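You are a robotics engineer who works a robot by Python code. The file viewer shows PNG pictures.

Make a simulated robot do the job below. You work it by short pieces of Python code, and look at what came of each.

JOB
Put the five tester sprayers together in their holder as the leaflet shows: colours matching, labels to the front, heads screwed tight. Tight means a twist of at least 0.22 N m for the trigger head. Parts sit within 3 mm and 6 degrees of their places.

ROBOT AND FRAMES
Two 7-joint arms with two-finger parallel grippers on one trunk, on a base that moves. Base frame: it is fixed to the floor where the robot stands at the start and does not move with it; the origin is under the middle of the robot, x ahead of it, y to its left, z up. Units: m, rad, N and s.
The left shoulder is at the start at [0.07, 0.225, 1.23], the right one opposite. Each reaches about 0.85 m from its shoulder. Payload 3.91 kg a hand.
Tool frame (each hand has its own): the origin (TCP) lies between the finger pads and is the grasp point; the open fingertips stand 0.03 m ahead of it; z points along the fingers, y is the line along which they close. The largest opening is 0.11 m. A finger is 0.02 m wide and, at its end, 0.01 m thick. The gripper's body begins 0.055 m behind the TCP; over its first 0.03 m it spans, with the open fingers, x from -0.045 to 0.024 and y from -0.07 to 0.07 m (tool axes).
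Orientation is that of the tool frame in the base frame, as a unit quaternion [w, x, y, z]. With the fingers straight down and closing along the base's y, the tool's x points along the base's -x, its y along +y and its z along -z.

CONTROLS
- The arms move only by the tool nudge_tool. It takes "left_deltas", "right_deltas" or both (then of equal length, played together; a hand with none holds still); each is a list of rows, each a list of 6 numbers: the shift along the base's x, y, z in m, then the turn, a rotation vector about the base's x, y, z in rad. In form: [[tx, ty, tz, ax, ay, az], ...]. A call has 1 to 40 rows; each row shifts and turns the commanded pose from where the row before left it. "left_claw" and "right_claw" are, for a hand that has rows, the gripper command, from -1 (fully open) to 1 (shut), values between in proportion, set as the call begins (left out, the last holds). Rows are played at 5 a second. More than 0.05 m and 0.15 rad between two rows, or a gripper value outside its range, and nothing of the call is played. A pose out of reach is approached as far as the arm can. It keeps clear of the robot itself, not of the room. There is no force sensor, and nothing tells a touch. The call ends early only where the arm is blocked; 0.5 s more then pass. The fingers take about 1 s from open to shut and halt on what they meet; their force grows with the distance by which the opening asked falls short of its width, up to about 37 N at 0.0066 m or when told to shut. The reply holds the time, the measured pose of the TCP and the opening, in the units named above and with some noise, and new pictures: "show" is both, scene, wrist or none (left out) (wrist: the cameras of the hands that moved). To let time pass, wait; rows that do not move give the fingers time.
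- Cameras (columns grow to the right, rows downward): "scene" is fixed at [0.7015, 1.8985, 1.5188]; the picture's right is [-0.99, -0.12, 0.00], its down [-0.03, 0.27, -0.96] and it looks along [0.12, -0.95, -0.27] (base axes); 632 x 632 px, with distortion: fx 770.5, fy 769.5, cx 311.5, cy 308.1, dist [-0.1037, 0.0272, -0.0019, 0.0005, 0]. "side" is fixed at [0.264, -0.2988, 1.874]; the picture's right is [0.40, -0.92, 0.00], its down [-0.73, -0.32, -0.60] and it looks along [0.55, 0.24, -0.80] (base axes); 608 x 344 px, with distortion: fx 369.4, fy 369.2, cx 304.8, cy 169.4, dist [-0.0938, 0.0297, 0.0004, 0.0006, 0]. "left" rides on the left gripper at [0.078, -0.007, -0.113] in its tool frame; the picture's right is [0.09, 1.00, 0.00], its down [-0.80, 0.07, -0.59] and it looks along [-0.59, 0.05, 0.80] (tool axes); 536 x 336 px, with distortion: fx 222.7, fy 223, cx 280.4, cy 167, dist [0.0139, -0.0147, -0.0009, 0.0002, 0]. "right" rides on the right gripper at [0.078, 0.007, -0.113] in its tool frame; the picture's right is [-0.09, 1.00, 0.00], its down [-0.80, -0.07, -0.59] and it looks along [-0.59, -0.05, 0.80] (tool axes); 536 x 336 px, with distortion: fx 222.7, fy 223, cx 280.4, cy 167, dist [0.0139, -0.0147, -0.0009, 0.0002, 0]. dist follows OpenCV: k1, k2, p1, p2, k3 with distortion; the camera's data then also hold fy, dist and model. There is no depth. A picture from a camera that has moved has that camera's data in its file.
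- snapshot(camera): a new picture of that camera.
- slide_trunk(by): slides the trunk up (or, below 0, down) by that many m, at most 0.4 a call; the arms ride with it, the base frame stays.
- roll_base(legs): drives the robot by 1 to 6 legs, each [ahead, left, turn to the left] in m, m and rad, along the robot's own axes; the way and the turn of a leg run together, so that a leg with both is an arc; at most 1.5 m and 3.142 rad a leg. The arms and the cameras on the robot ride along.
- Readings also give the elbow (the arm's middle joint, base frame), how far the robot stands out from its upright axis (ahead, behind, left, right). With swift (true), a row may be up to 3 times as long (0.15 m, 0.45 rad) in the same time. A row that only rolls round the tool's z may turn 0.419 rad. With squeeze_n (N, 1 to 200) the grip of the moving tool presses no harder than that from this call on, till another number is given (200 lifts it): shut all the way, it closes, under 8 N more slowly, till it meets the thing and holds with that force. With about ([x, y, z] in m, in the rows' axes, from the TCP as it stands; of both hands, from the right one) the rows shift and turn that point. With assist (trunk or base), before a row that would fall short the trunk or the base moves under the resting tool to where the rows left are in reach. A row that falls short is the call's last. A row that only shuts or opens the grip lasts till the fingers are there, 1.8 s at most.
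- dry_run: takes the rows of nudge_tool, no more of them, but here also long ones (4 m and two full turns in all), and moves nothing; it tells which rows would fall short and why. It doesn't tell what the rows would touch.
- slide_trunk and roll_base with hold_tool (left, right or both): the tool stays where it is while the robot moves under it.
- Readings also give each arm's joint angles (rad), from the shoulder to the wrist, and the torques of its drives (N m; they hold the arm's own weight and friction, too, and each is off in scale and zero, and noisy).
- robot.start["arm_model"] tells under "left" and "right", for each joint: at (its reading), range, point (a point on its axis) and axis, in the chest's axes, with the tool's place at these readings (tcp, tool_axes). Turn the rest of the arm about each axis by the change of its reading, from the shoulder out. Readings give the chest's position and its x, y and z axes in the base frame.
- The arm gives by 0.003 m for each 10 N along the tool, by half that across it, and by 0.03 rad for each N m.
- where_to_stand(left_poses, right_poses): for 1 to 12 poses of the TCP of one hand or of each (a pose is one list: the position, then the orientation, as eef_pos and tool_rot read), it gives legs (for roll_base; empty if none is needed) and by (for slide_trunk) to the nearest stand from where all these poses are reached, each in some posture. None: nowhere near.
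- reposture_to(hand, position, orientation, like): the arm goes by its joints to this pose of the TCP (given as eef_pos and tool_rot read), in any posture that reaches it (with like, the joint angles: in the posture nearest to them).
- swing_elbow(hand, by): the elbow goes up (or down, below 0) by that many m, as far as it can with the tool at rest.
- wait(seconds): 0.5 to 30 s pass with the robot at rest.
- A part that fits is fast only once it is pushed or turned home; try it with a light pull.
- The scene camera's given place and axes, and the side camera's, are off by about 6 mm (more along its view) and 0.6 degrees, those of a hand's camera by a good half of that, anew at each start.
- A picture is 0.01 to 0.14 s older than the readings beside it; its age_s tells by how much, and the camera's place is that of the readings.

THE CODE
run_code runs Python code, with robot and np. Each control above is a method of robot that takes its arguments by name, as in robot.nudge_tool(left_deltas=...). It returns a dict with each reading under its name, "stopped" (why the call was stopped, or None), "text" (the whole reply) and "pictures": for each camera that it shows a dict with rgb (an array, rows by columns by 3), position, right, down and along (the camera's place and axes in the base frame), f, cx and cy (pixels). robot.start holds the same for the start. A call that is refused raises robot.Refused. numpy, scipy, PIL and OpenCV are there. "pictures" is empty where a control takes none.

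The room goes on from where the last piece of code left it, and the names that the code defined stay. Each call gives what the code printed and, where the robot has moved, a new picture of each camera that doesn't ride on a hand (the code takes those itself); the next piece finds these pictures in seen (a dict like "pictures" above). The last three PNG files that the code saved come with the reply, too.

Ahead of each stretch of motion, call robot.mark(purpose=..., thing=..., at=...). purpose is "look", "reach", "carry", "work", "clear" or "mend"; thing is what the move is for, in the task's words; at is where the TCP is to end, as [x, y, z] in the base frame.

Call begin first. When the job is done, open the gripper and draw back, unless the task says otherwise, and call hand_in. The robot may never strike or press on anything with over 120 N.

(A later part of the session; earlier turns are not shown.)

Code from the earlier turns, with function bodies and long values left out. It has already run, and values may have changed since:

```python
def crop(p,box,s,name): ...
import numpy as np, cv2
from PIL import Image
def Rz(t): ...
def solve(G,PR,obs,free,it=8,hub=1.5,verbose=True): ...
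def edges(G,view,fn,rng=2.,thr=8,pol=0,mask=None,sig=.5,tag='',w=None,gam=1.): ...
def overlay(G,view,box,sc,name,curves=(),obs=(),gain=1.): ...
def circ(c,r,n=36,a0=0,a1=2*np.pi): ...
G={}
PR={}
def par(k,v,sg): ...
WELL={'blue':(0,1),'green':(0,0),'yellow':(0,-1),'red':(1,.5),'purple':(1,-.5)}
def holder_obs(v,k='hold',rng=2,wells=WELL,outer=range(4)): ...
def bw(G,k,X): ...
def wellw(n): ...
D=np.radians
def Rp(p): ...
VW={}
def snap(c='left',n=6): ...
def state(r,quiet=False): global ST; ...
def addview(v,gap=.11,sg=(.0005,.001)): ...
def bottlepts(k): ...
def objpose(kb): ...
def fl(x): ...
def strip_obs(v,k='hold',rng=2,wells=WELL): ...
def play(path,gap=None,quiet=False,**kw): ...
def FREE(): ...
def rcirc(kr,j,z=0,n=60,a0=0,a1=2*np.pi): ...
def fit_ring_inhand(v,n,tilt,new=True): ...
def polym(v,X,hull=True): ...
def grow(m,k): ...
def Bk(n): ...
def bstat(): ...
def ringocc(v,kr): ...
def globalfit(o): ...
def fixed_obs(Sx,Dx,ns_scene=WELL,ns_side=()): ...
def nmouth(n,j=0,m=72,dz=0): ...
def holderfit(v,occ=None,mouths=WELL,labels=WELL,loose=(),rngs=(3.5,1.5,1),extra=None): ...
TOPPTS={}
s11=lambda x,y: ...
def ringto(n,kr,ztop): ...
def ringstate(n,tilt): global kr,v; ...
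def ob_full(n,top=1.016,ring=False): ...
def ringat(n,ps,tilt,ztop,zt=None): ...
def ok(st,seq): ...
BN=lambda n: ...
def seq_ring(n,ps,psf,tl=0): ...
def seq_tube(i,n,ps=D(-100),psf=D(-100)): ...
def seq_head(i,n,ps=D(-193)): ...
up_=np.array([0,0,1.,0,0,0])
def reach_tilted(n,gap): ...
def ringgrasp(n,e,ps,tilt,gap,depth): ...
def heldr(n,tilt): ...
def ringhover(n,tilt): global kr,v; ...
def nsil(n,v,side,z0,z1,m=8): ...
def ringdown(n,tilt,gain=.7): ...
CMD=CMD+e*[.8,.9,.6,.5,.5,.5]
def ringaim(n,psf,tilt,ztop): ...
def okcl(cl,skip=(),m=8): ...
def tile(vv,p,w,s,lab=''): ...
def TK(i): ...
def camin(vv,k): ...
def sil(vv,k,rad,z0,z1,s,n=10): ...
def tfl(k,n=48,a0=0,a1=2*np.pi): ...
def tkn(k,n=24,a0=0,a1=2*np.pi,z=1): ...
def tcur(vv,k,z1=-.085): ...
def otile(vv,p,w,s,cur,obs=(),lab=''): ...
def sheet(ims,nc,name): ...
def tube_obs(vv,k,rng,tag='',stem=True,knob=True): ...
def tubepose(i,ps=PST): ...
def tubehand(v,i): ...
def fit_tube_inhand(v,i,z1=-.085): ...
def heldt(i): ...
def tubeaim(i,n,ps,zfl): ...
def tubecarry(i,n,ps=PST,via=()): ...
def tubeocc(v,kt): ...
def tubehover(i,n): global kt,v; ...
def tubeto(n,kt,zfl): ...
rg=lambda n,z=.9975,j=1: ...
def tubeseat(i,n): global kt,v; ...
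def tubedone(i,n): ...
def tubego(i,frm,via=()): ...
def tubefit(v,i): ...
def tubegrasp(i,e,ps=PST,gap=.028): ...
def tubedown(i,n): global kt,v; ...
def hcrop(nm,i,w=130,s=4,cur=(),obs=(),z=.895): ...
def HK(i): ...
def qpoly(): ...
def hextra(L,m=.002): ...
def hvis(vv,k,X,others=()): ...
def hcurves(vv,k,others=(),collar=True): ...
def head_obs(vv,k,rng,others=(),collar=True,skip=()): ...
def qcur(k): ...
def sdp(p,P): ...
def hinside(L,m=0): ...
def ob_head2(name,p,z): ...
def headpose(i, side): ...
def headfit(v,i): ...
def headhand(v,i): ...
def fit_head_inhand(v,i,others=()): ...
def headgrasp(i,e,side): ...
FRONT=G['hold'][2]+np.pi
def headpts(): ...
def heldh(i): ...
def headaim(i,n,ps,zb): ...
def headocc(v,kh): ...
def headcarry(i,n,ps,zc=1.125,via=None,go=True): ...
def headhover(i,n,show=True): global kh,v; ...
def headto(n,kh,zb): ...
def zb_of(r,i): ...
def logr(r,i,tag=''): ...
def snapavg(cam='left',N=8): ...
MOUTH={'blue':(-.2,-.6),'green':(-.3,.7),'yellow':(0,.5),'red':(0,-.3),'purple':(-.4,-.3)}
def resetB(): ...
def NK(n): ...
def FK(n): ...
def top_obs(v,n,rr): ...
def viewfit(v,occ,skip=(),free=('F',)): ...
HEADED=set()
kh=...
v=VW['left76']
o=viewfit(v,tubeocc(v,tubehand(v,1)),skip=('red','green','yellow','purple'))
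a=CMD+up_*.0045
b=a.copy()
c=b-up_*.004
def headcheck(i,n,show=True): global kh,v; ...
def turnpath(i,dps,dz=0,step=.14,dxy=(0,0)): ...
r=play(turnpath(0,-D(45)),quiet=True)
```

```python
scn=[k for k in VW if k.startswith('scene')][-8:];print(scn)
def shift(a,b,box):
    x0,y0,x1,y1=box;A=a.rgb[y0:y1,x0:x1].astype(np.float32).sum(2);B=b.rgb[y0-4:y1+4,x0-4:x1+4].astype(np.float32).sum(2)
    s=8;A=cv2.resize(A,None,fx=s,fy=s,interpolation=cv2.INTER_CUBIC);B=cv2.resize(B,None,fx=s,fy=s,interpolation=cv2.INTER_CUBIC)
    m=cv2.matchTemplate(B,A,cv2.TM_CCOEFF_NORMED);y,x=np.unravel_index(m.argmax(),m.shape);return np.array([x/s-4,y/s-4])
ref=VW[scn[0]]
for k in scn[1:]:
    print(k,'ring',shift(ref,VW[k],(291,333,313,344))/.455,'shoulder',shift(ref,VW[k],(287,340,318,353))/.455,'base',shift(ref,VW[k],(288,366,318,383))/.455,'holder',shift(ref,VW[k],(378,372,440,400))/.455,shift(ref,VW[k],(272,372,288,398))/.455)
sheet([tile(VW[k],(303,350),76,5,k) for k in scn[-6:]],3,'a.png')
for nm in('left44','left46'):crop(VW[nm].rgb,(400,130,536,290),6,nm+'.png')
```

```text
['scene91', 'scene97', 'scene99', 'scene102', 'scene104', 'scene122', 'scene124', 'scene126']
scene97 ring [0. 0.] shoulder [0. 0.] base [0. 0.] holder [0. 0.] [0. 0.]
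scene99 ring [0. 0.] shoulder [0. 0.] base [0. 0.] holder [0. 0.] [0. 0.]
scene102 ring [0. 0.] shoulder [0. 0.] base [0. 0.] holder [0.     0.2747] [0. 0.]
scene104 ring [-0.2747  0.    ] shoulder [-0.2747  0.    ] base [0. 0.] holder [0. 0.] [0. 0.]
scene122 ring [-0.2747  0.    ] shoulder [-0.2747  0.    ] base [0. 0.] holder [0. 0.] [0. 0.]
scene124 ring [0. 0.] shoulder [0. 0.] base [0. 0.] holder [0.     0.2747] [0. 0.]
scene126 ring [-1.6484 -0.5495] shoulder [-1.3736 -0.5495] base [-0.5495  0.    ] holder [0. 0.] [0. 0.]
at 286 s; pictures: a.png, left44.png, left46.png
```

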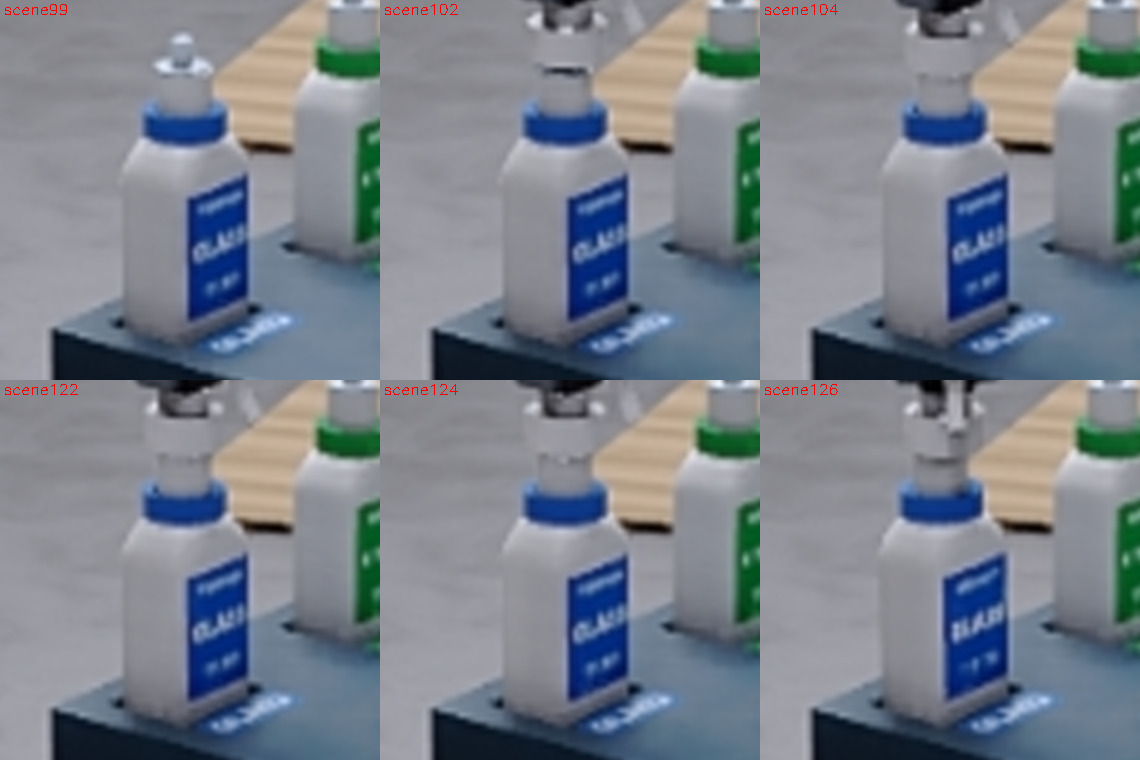

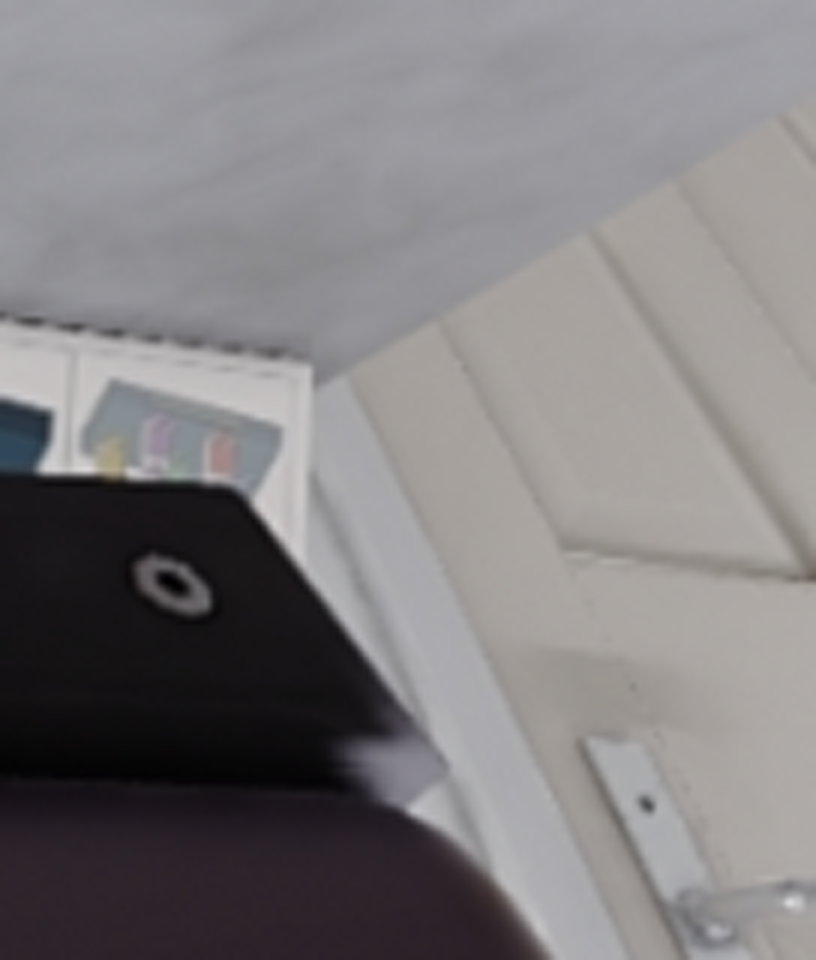

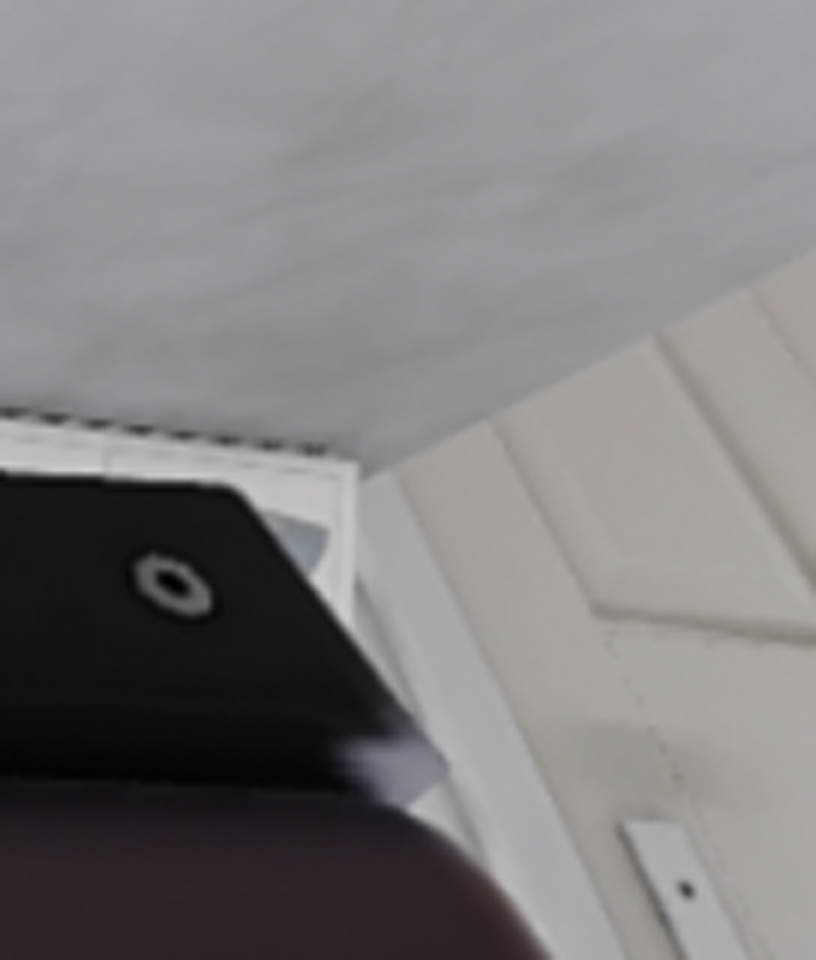

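```python
robot.mark(purpose='mend',thing='trigger head',at=fl(CMD+up_*.006))
c0=CMD.copy();CMD=CMD+up_*.0065;p_=turnpath(0,D(45));CMD=c0
r=play(np.vstack([c0,c0+up_*.004,p_]),quiet=True);logr(r,0)
t=headcheck(0,'blue')
sc=VW[list(VW)[-1]]
print('ring',shift(ref,sc,(291,333,313,344))/.455,'shoulder',shift(ref,sc,(287,340,318,353))/.455,'base',shift(ref,sc,(288,366,318,383))/.455)
def rect(vv,z,c,w=.05,s=8000):
    n=int(2*w*s);g=(np.arange(n)+.5)/s-w;A,B=np.meshgrid(g,g);Rh=Rz(G['hold'][2])[:2,:2]
    X=np.c_[np.c_[B.ravel(),A.ravel()]@Rh.T+c,np.full(n*n,z)];uv=vv.proj(G,X).astype(np.float32).reshape(n,n,2)
    return cv2.remap(vv.rgb,uv[...,0],uv[...,1],cv2.INTER_CUBIC)
A=rect(VW['left101'],.96,wellw('blue')[:2]+Rz(G['hold'][2])[:2,0]*-.01,.04,7000);B=rect(v,.96,wellw('blue')[:2]+Rz(G['hold'][2])[:2,0]*-.01,.04,7000)
Image.fromarray(np.hstack([A,B,np.clip(128+3*(B.astype(int)-A),0,255).astype(np.uint8)])).save('c.png')
```

```text
t 288.4 psi -30.6 cmd zb 1.0198 zb 1.0181 err [-0.8 -0.2 -1.6 -4.6 -3.1  1.3] gap 0.0246 tq [5.56, 18.96, -1.32, -11.34, 0.14, 0.15, -0.06] q7 1.487 
view left127 n 150 rms 0.18 corr [-0.   0.4 -0.3  0.2 -0.  -0.9] sd [0.3 0.3 0.2 1.1 0.8 0.6] [('flgreen', 40, -0.02), ('nkgreen', 4, 0.12), ('nkgreen', 5, -0.11)]
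collar-neck [-0.3 -0.2] bottom z 1.0190 lean [ 1.5 -2.7] nozzle-front -0.3
ring [-0.2747  0.    ] shoulder [0. 0.] base [0. 0.]
at 288 s; pictures: scene, side, a.png, b.png, c.png
```

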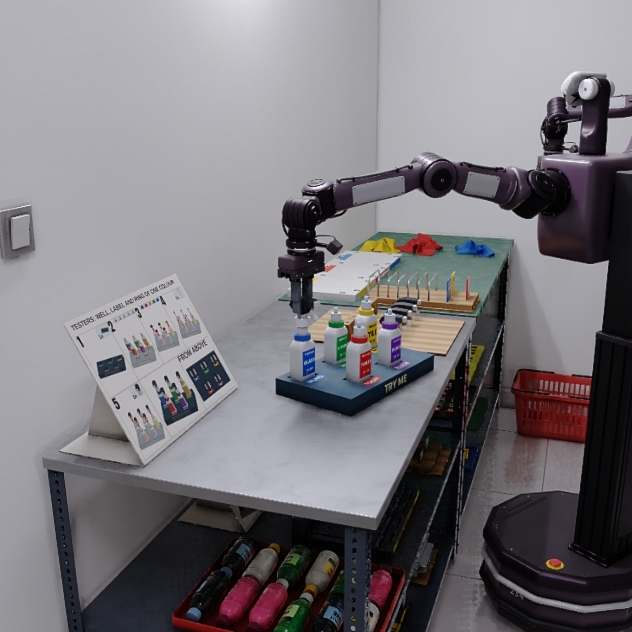

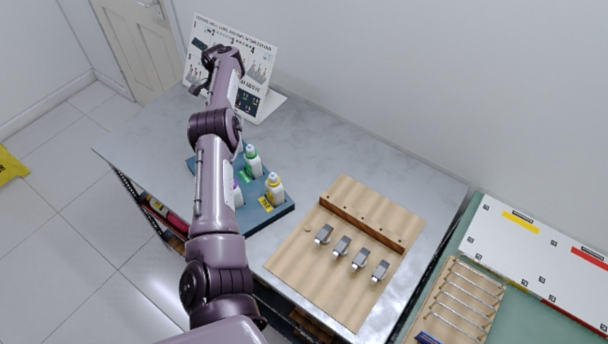

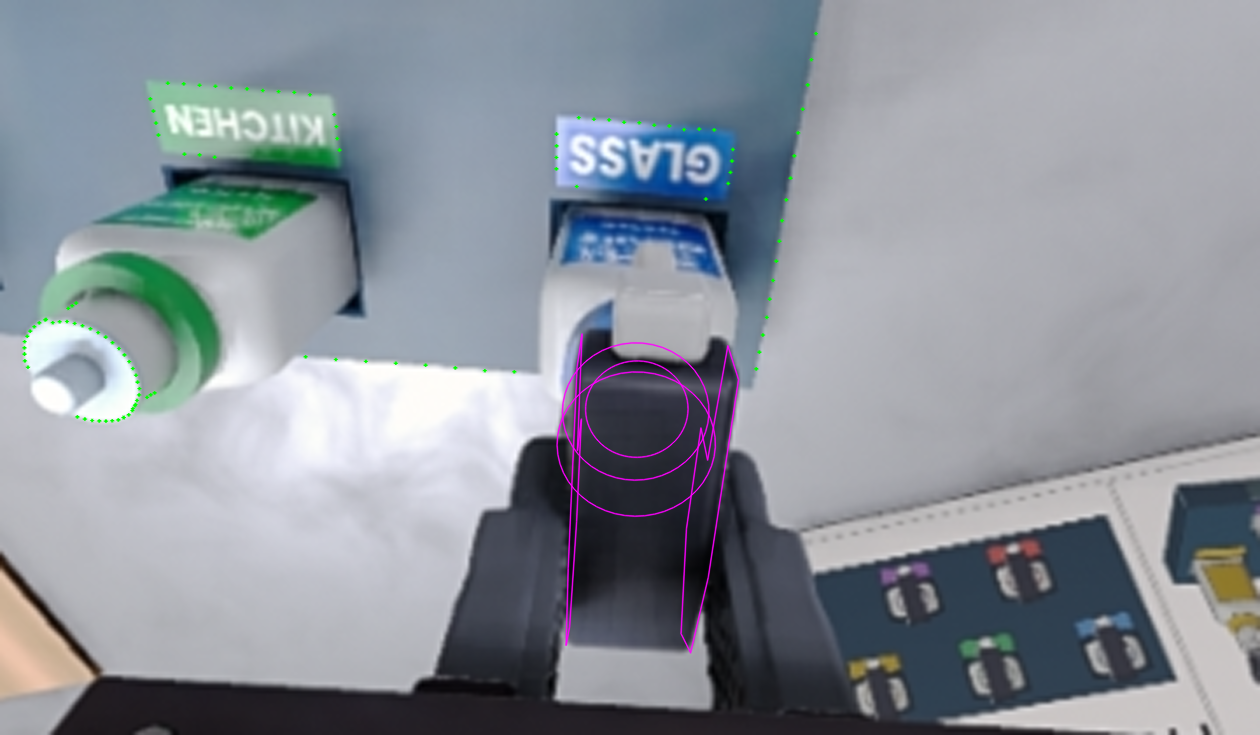

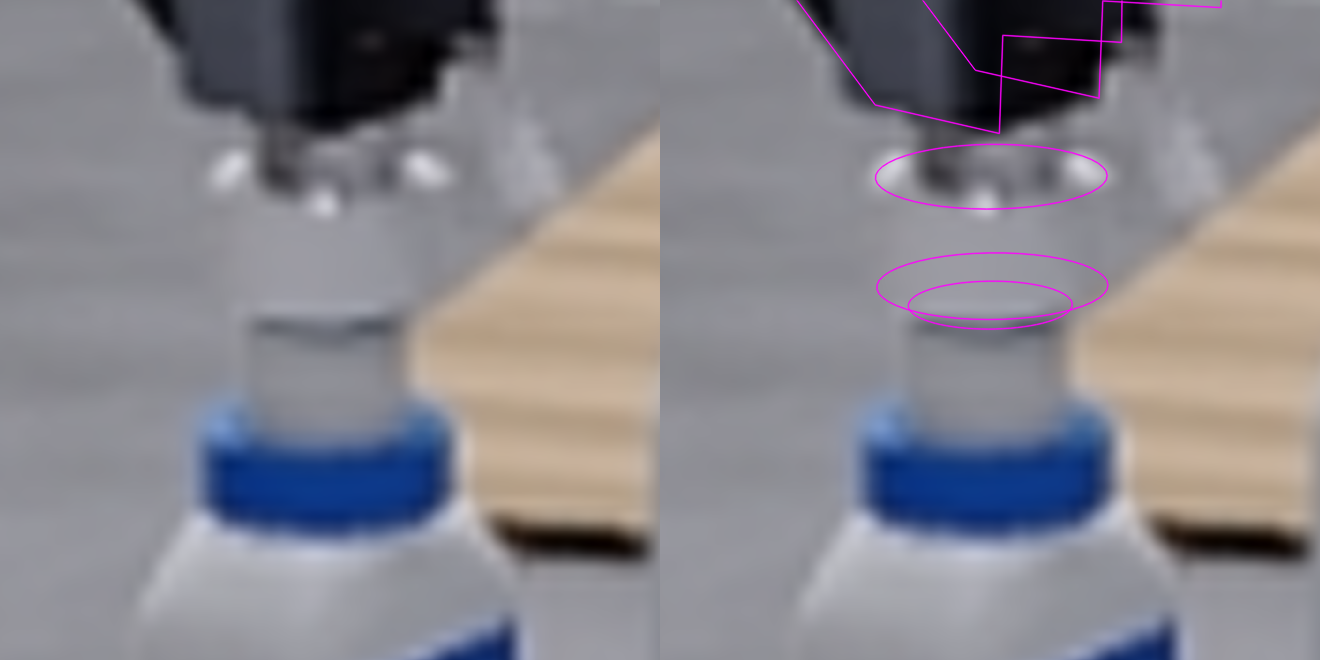

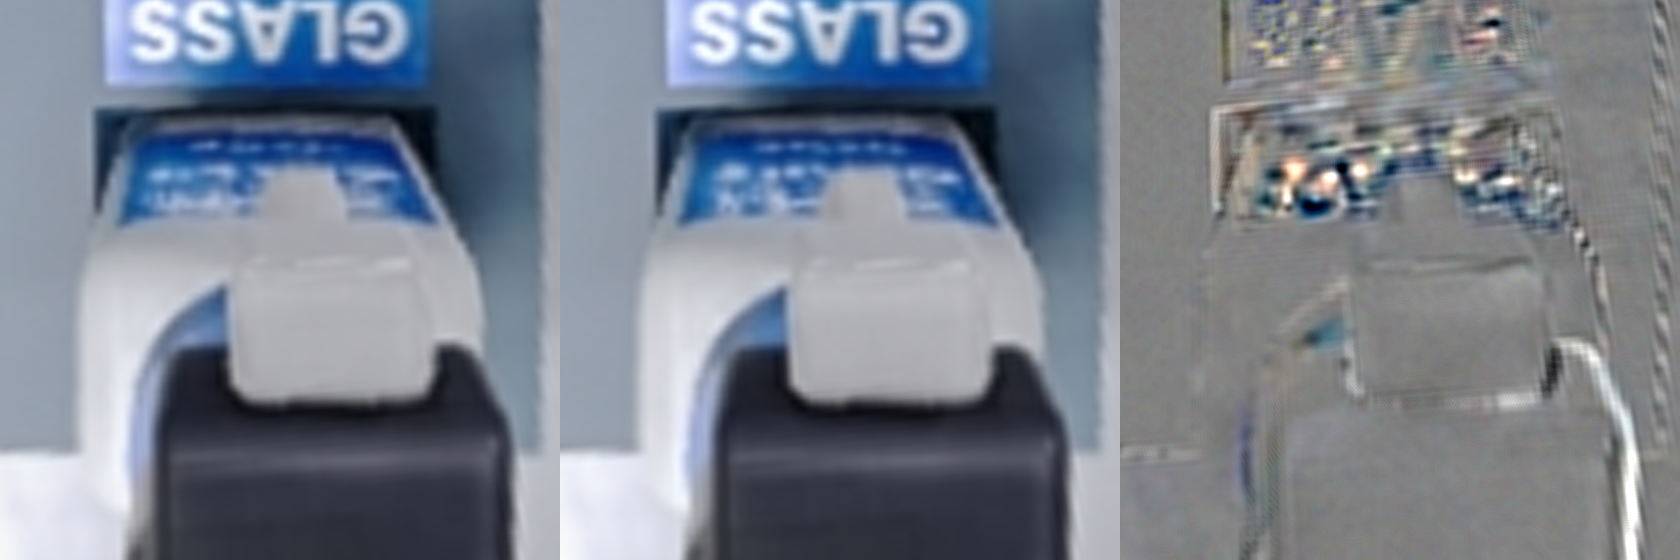

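```python
robot.mark(purpose='carry',thing='trigger head',at=fl(CMD-up_*.012))
a=CMD.copy();a[:3]+=[.0002,.0009,-.0012]
r=play(np.array([CMD,a]),quiet=True);logr(r,0);t=headcheck(0,'blue',False)
d=(t[:2]-BN('blue'))*1000
if abs(d[0])<.7 and -.1<d[1]<1.1:
    r=play(np.array([CMD,CMD-up_*.002,CMD-up_*.004,CMD-up_*.0055]),quiet=True);logr(r,0);t=headcheck(0,'blue')
```

```text
t 289.8 psi -30.6 cmd zb 1.0186 zb 1.0182 err [-1.2 -0.9 -0.4 -4.1 -3.5  1.1] gap 0.0246 tq [6.29, 18.91, -1.33, -11.22, -0.06, 0.08, -0.08] q7 1.489 
view left129 n 147 rms 0.17 corr [-0.1  0.4  0.2  0.1  0.3 -1.7] sd [0.3 0.3 0.2 1.2 0.8 0.6] [('flgreen', 40, -0.02), ('nkgreen', 4, 0.16), ('nkgreen', 4, -0.19)]
collar-neck [-0.3 -0.2] bottom z 1.0187 lean [ 2.4 -3.1] nozzle-front -0.3
at 290 s; pictures: scene, side
```

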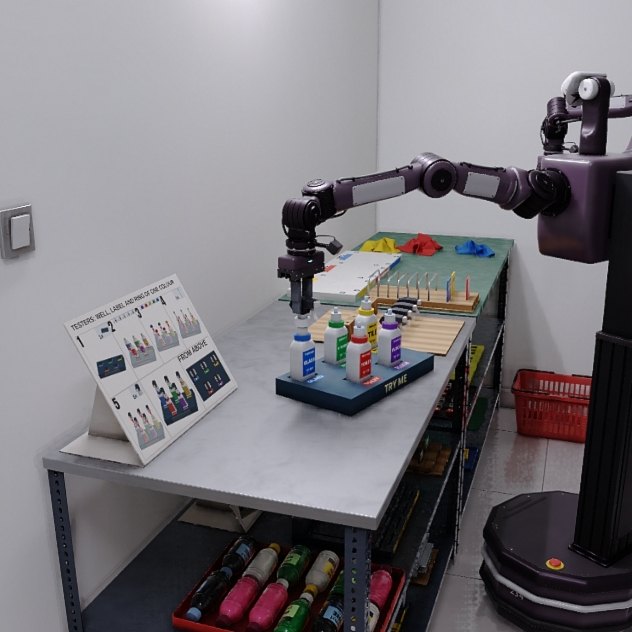

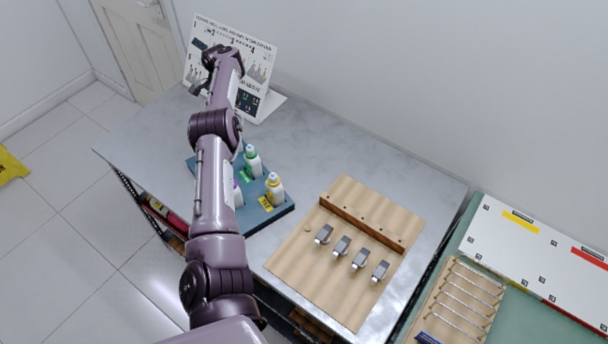

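```python
r=play(np.array([CMD,CMD-up_*.002,CMD-up_*.004,CMD-up_*.0055]),quiet=True);logr(r,0);t=headcheck(0,'blue')
sc=VW[list(VW)[-1]];print('ring',shift(ref,sc,(291,333,313,344))/.455)
```

```text
t 290.5 psi -30.6 cmd zb 1.0131 zb 1.0133 err [-0.8 -0.7  0.2 -4.5 -2.6  1.6] gap 0.0246 tq [6.16, 16.92, -0.83, -9.91, -0.08, -0.05, -0.07] q7 1.496 
view left130 n 147 rms 0.23 corr [ 0.3  0.5 -0.3  0.4 -0.3 -1. ] sd [0.3 0.3 0.2 1.2 0.8 0.6] [('flgreen', 40, 0.03), ('nkgreen', 5, 0.05), ('nkgreen', 4, -0.15)]
collar-neck [-0.6  0.2] bottom z 1.0140 lean [ 0.1 -2.9] nozzle-front -0.3
ring [1.6484 0.    ]
at 291 s; pictures: scene, side, a.png, b.png
```

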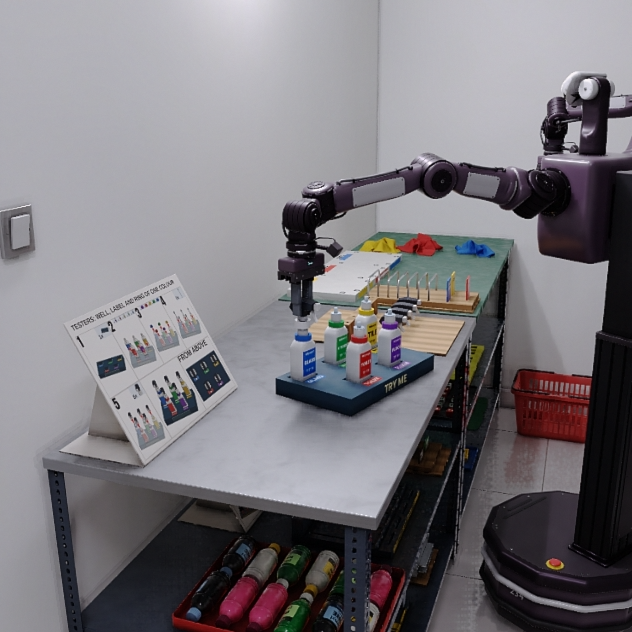

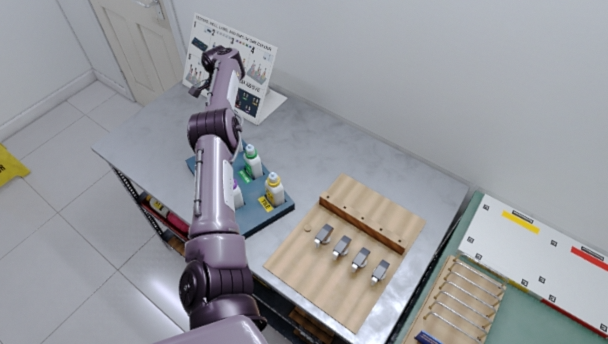

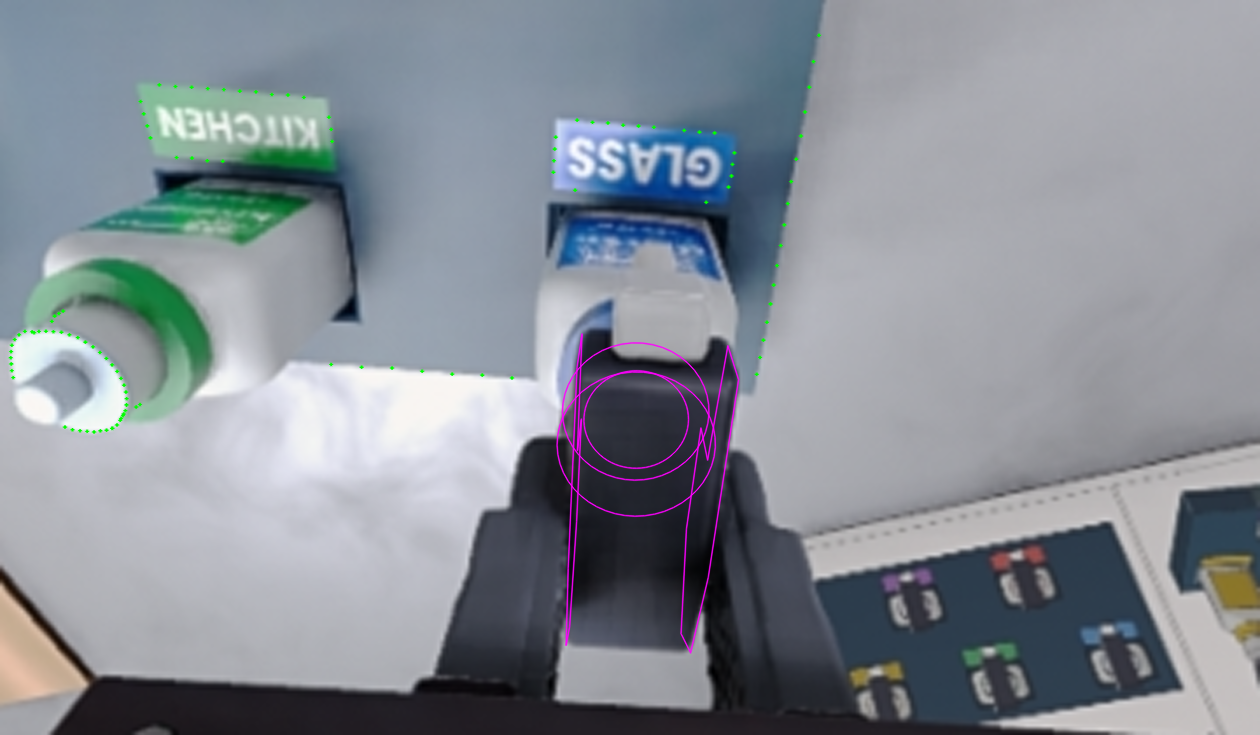

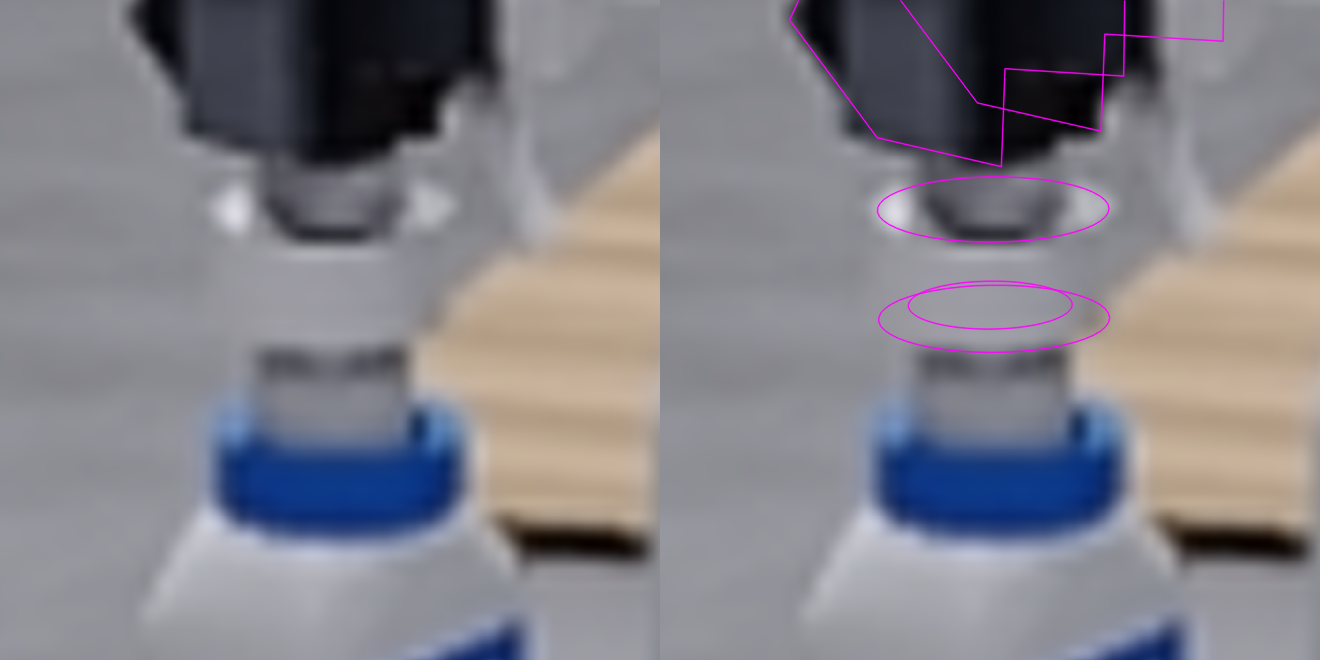

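```python
while (r['m']-CMD)[2]<.0018 and CMD[2]-G['ih0'][2]>1.000:
    r=play(np.array([CMD,CMD-up_*.003]),quiet=True);logr(r,0)
t=headcheck(0,'blue')
sc=VW[list(VW)[-1]];print('shoulder',shift(ref,sc,(287,340,318,353))/.455,'base',shift(ref,sc,(288,366,318,383))/.455)
```

```text
t 290.9 psi -30.6 cmd zb 1.0101 zb 1.0132 err [-0.9 -0.9  3.1 -4.5 -2.9  3.2] gap 0.0246 tq [4.95, 14.56, -0.35, -8.18, 0.17, 0.11, -0.02] q7 1.504 
view left132 n 147 rms 0.21 corr [ 0.4  0.5 -0.3  0.3  0.  -0.6] sd [0.3 0.3 0.2 1.1 0.8 0.6] [('flgreen', 38, 0.02), ('nkgreen', 5, 0.04), ('nkgreen', 5, -0.09)]
collar-neck [-0.6  0.1] bottom z 1.0139 lean [-0.2 -3.5] nozzle-front -0.3
shoulder [0.8242 0.2747] base [0.5495 0.    ]
at 291 s; pictures: scene, side, a.png, b.png
```

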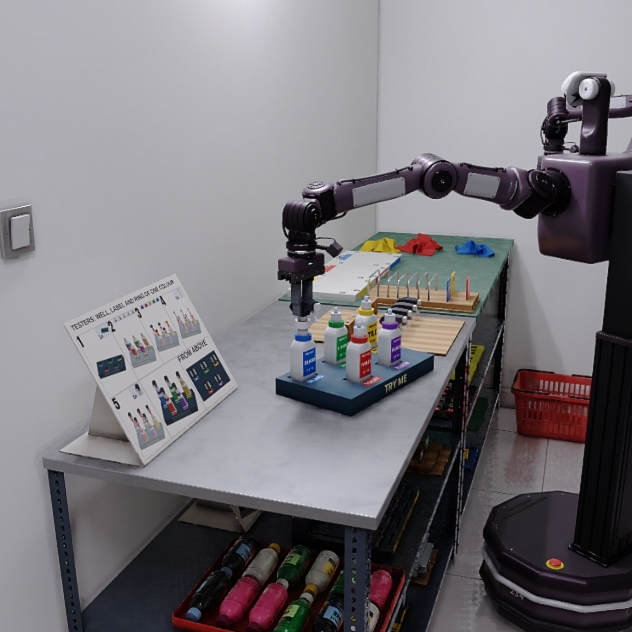

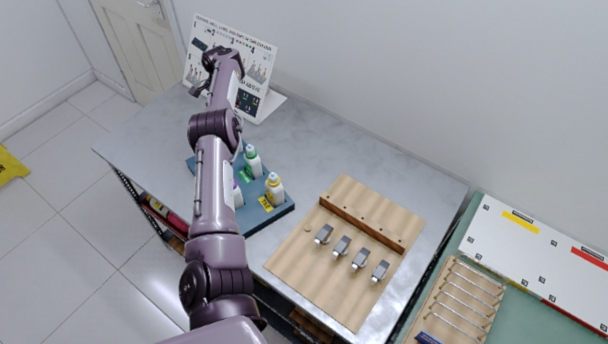

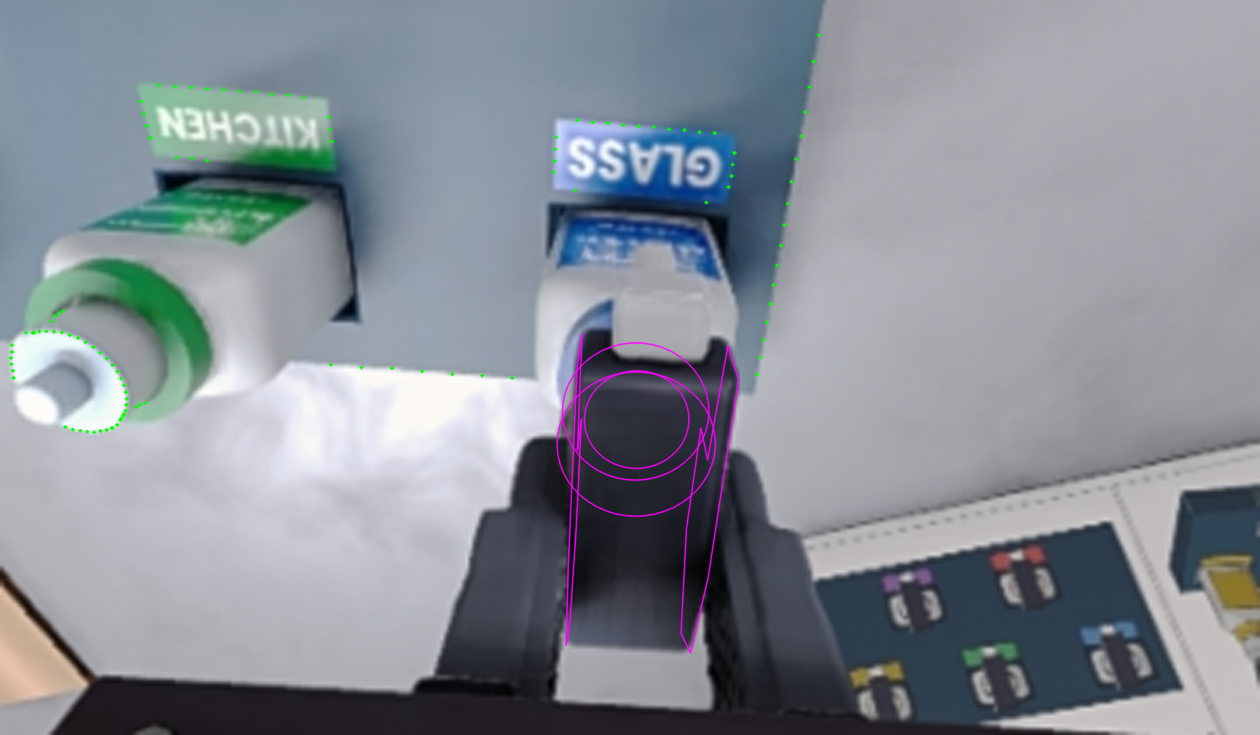

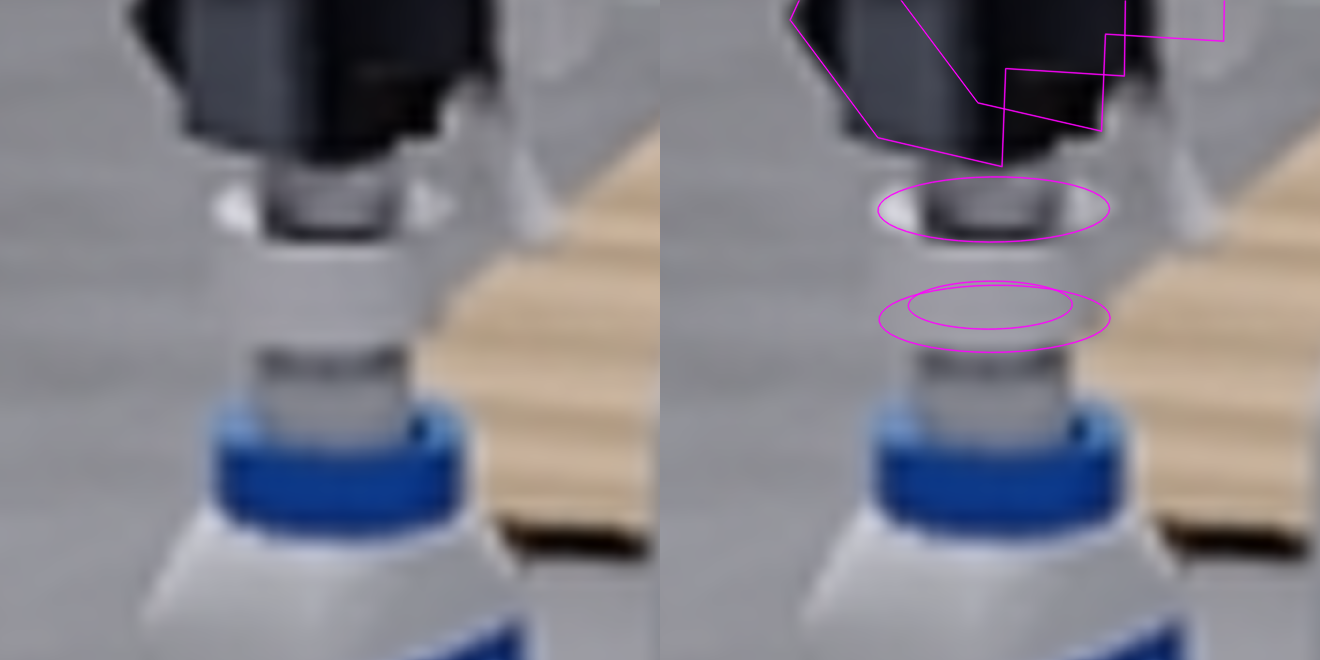

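```python
robot.mark(purpose='work',thing='trigger head',at=fl(CMD))
for k in range(2):
    r=play(turnpath(0,-D(45)),quiet=True);logr(r,0)
    if abs(r['left_joint torques'][6]+.05)>.15:break
t=headcheck(0,'blue')
sc=VW[list(VW)[-1]];print('shoulder',shift(ref,sc,(287,340,318,353))/.455,'base',shift(ref,sc,(288,366,318,383))/.455)
```

```text
t 292.5 psi -75.6 cmd zb 1.0101 zb 1.0124 err [-1.2 -0.6  2.3  6.6 -3.4  0.3] gap 0.0246 tq [5.65, 17.44, -0.85, -8.04, 0.22, -0.23, -0.11] q7 0.925 
 t 294.1 psi -120.6 cmd zb 1.0101 zb 1.0127 err [-1.9 -0.2  2.7  1.8 -2.   2. ] gap 0.0246 tq [3.99, 18.34, -0.74, -8.71, 0.14, 0.1, -0.11] q7 0.401 
view left134 n 136 rms 0.20 corr [ 0.4  0.2 -0.6  0.6 -2.5 -0.1] sd [0.3 0.4 0.3 1.3 1.1 0.8] [('flred', 33, 0.01), ('nkred', 8, -0.01), ('nkred', 8, 0.13)]
collar-neck [-0.5  0.7] bottom z 1.0134 lean [-6.   2.5] nozzle-front -89.8
shoulder [0.8242 0.2747] base [0. 0.]
at 294 s; pictures: scene, side, a.png, b.png
```

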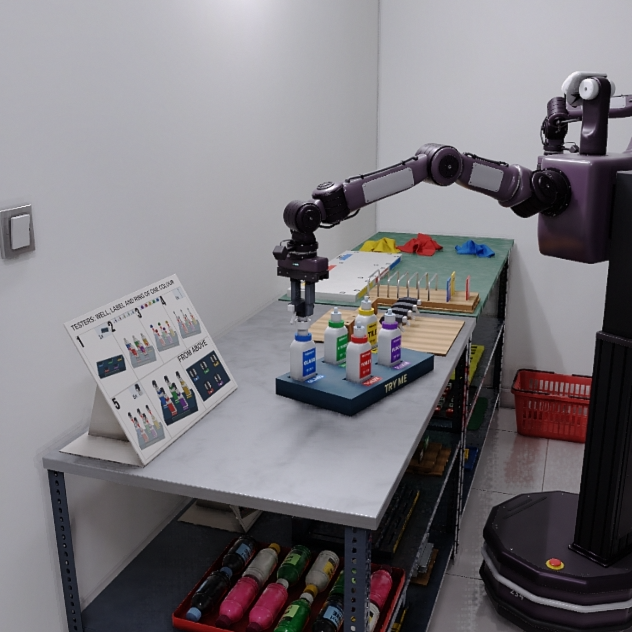

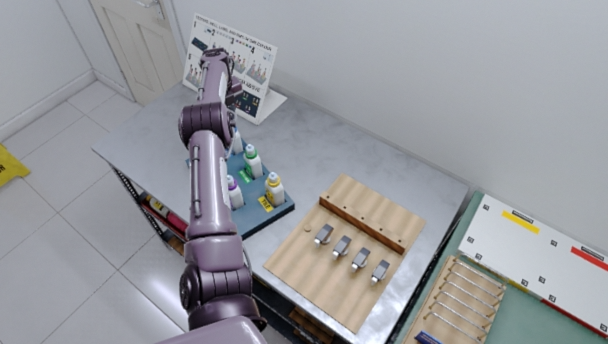

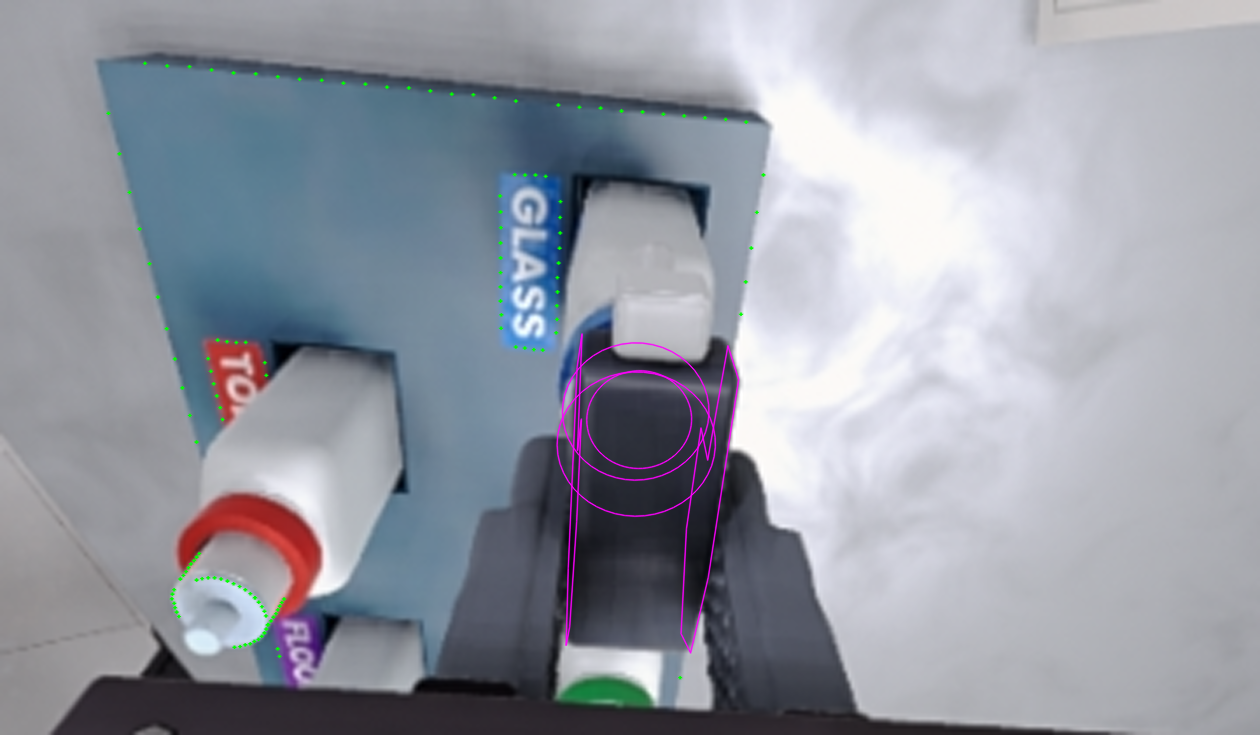

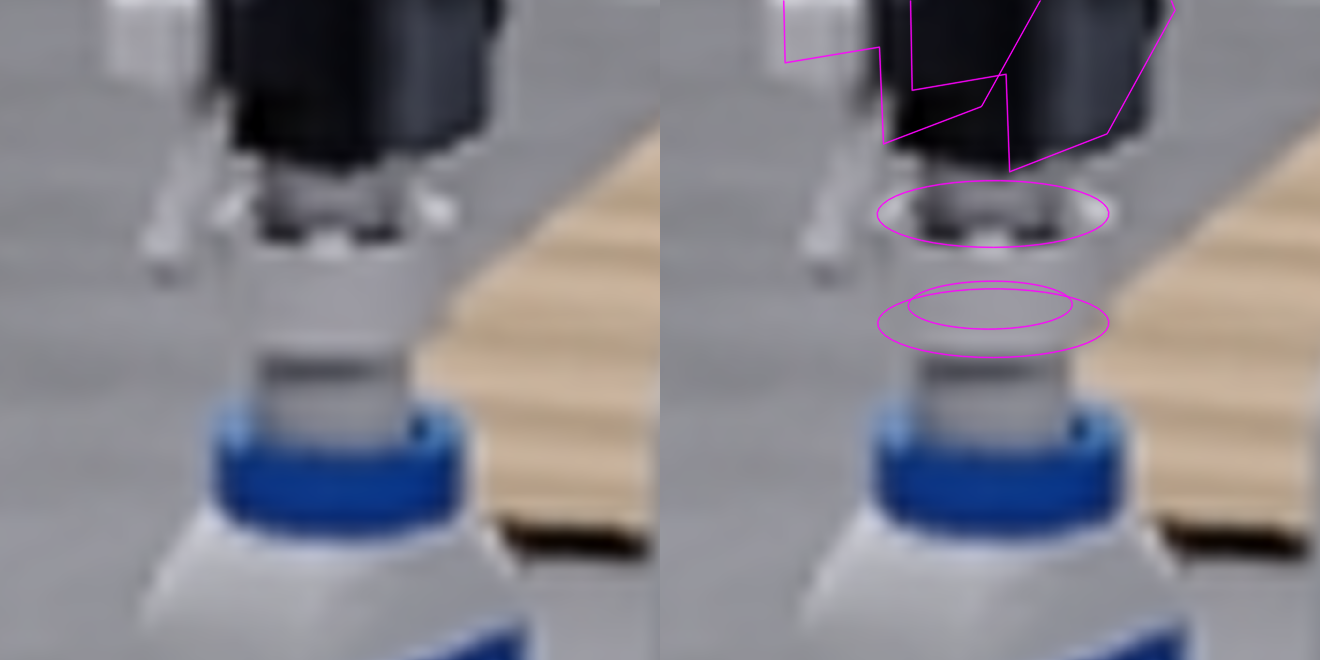

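```python
for k in range(4):
    r=play(turnpath(0,-D(45),-.0003),quiet=True);logr(r,0)
    headcheck(0,'blue',False)
    if abs(r['left_joint torques'][6]+.08)>.13 or (r['m']-CMD)[3]>.015:break
t=headcheck(0,'blue')
sc=VW[list(VW)[-1]];print('shoulder',shift(ref,sc,(287,340,318,353))/.455,'base',shift(ref,sc,(288,366,318,383))/.455,'holder',shift(ref,sc,(378,372,440,400))/.455,shift(ref,sc,(272,372,288,398))/.455)
```

```text
t 295.7 psi -165.6 cmd zb 1.0098 zb 1.0125 err [-0.7  0.   2.7  0.7  0.3  0.2] gap 0.0246 tq [4.22, 17.84, -1.61, -10.01, 0.06, -0.11, -0.1] q7 -0.086 
view left136 n 87 rms 0.28 corr [ 0.3  0.   1.8  0.5 -6.7  7.9] sd [0.4 0.5 0.3 1.5 1.3 1. ] [('flgreen', 4, -0.01), ('nkgreen', 7, 0.07)]
collar-neck [-0.8 -0.5] bottom z 1.0111 lean [1.3 2.2] nozzle-front -134.4
 t 297.2 psi -210.6 cmd zb 1.0095 zb 1.0125 err [-0.7  0.5  3.   0.7 -0.9  2.4] gap 0.0246 tq [3.55, 16.62, -1.05, -9.03, 0.04, -0.05, -0.05] q7 -0.524 
view left137 n 101 rms 0.28 corr [ 0.5  0.1  1.9  6.  -1.3 12.3] sd [0.4 0.4 0.2 1.2 1.  0.8] [('flgreen', 24, -0.01), ('nkgreen', 2, -0.11), ('nkgreen', 8, -0.28)]
collar-neck [-2.7  1.4] bottom z 1.0118 lean [ 4.2 -3.9] nozzle-front -179.4
 t 298.7 psi -255.6 cmd zb 1.0092 zb 1.0119 err [-2.  -0.2  2.7  3.4  1.9  1.6] gap 0.0246 tq [3.36, 15.45, -0.18, -8.96, 0.23, -0.16, -0.06] q7 -1.166 
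view left138 n 82 rms 0.20 corr [-1.2  0.  -0.4  1.4 -3.4  4.1] sd [0.4 0.4 0.3 1.4 1.2 0.9] [('flred', 37, -0.0), ('nkred', 8, 0.1), ('nkred', 8, -0.01)]
collar-neck [-1.3  0. ] bottom z 1.0121 lean [ 2.7 -4.3] nozzle-front 135.4
 t 300.3 psi -300.6 cmd zb 1.0089 zb 1.0110 err [-1.8 -0.2  2.2  2.   7.   1.9] gap 0.0246 tq [4.12, 14.92, -0.6, -8.64, 0.2, 0.15, -0.05] q7 -1.923 
view left139 n 103 rms 0.17 corr [-1.4 -0.1 -1.3 -5.1  2.9 -0.2] sd [0.4 0.4 0.2 1.  1.4 1.3] [('flred', 37, 0.01), ('nkred', 8, -0.07), ('nkred', 8, 0.11)]
collar-neck [ 0.1 -0.7] bottom z 1.0114 lean [-1.6 -4.5] nozzle-front 90.0
view left140 n 103 rms 0.17 corr [-1.4 -0.1 -1.3 -5.1  2.9 -0.3] sd [0.4 0.4 0.2 1.  1.4 1.3] [('flred', 37, 0.01), ('nkred', 8, -0.07), ('nkred', 8, 0.11)]
collar-neck [ 0.1 -0.7] bottom z 1.0114 lean [-1.6 -4.5] nozzle-front 90.0
shoulder [0.5495 0.    ] base [-0.5495  0.    ] holder [0. 0.] [0. 0.]
at 300 s; pictures: scene, side, a.png, b.png
```

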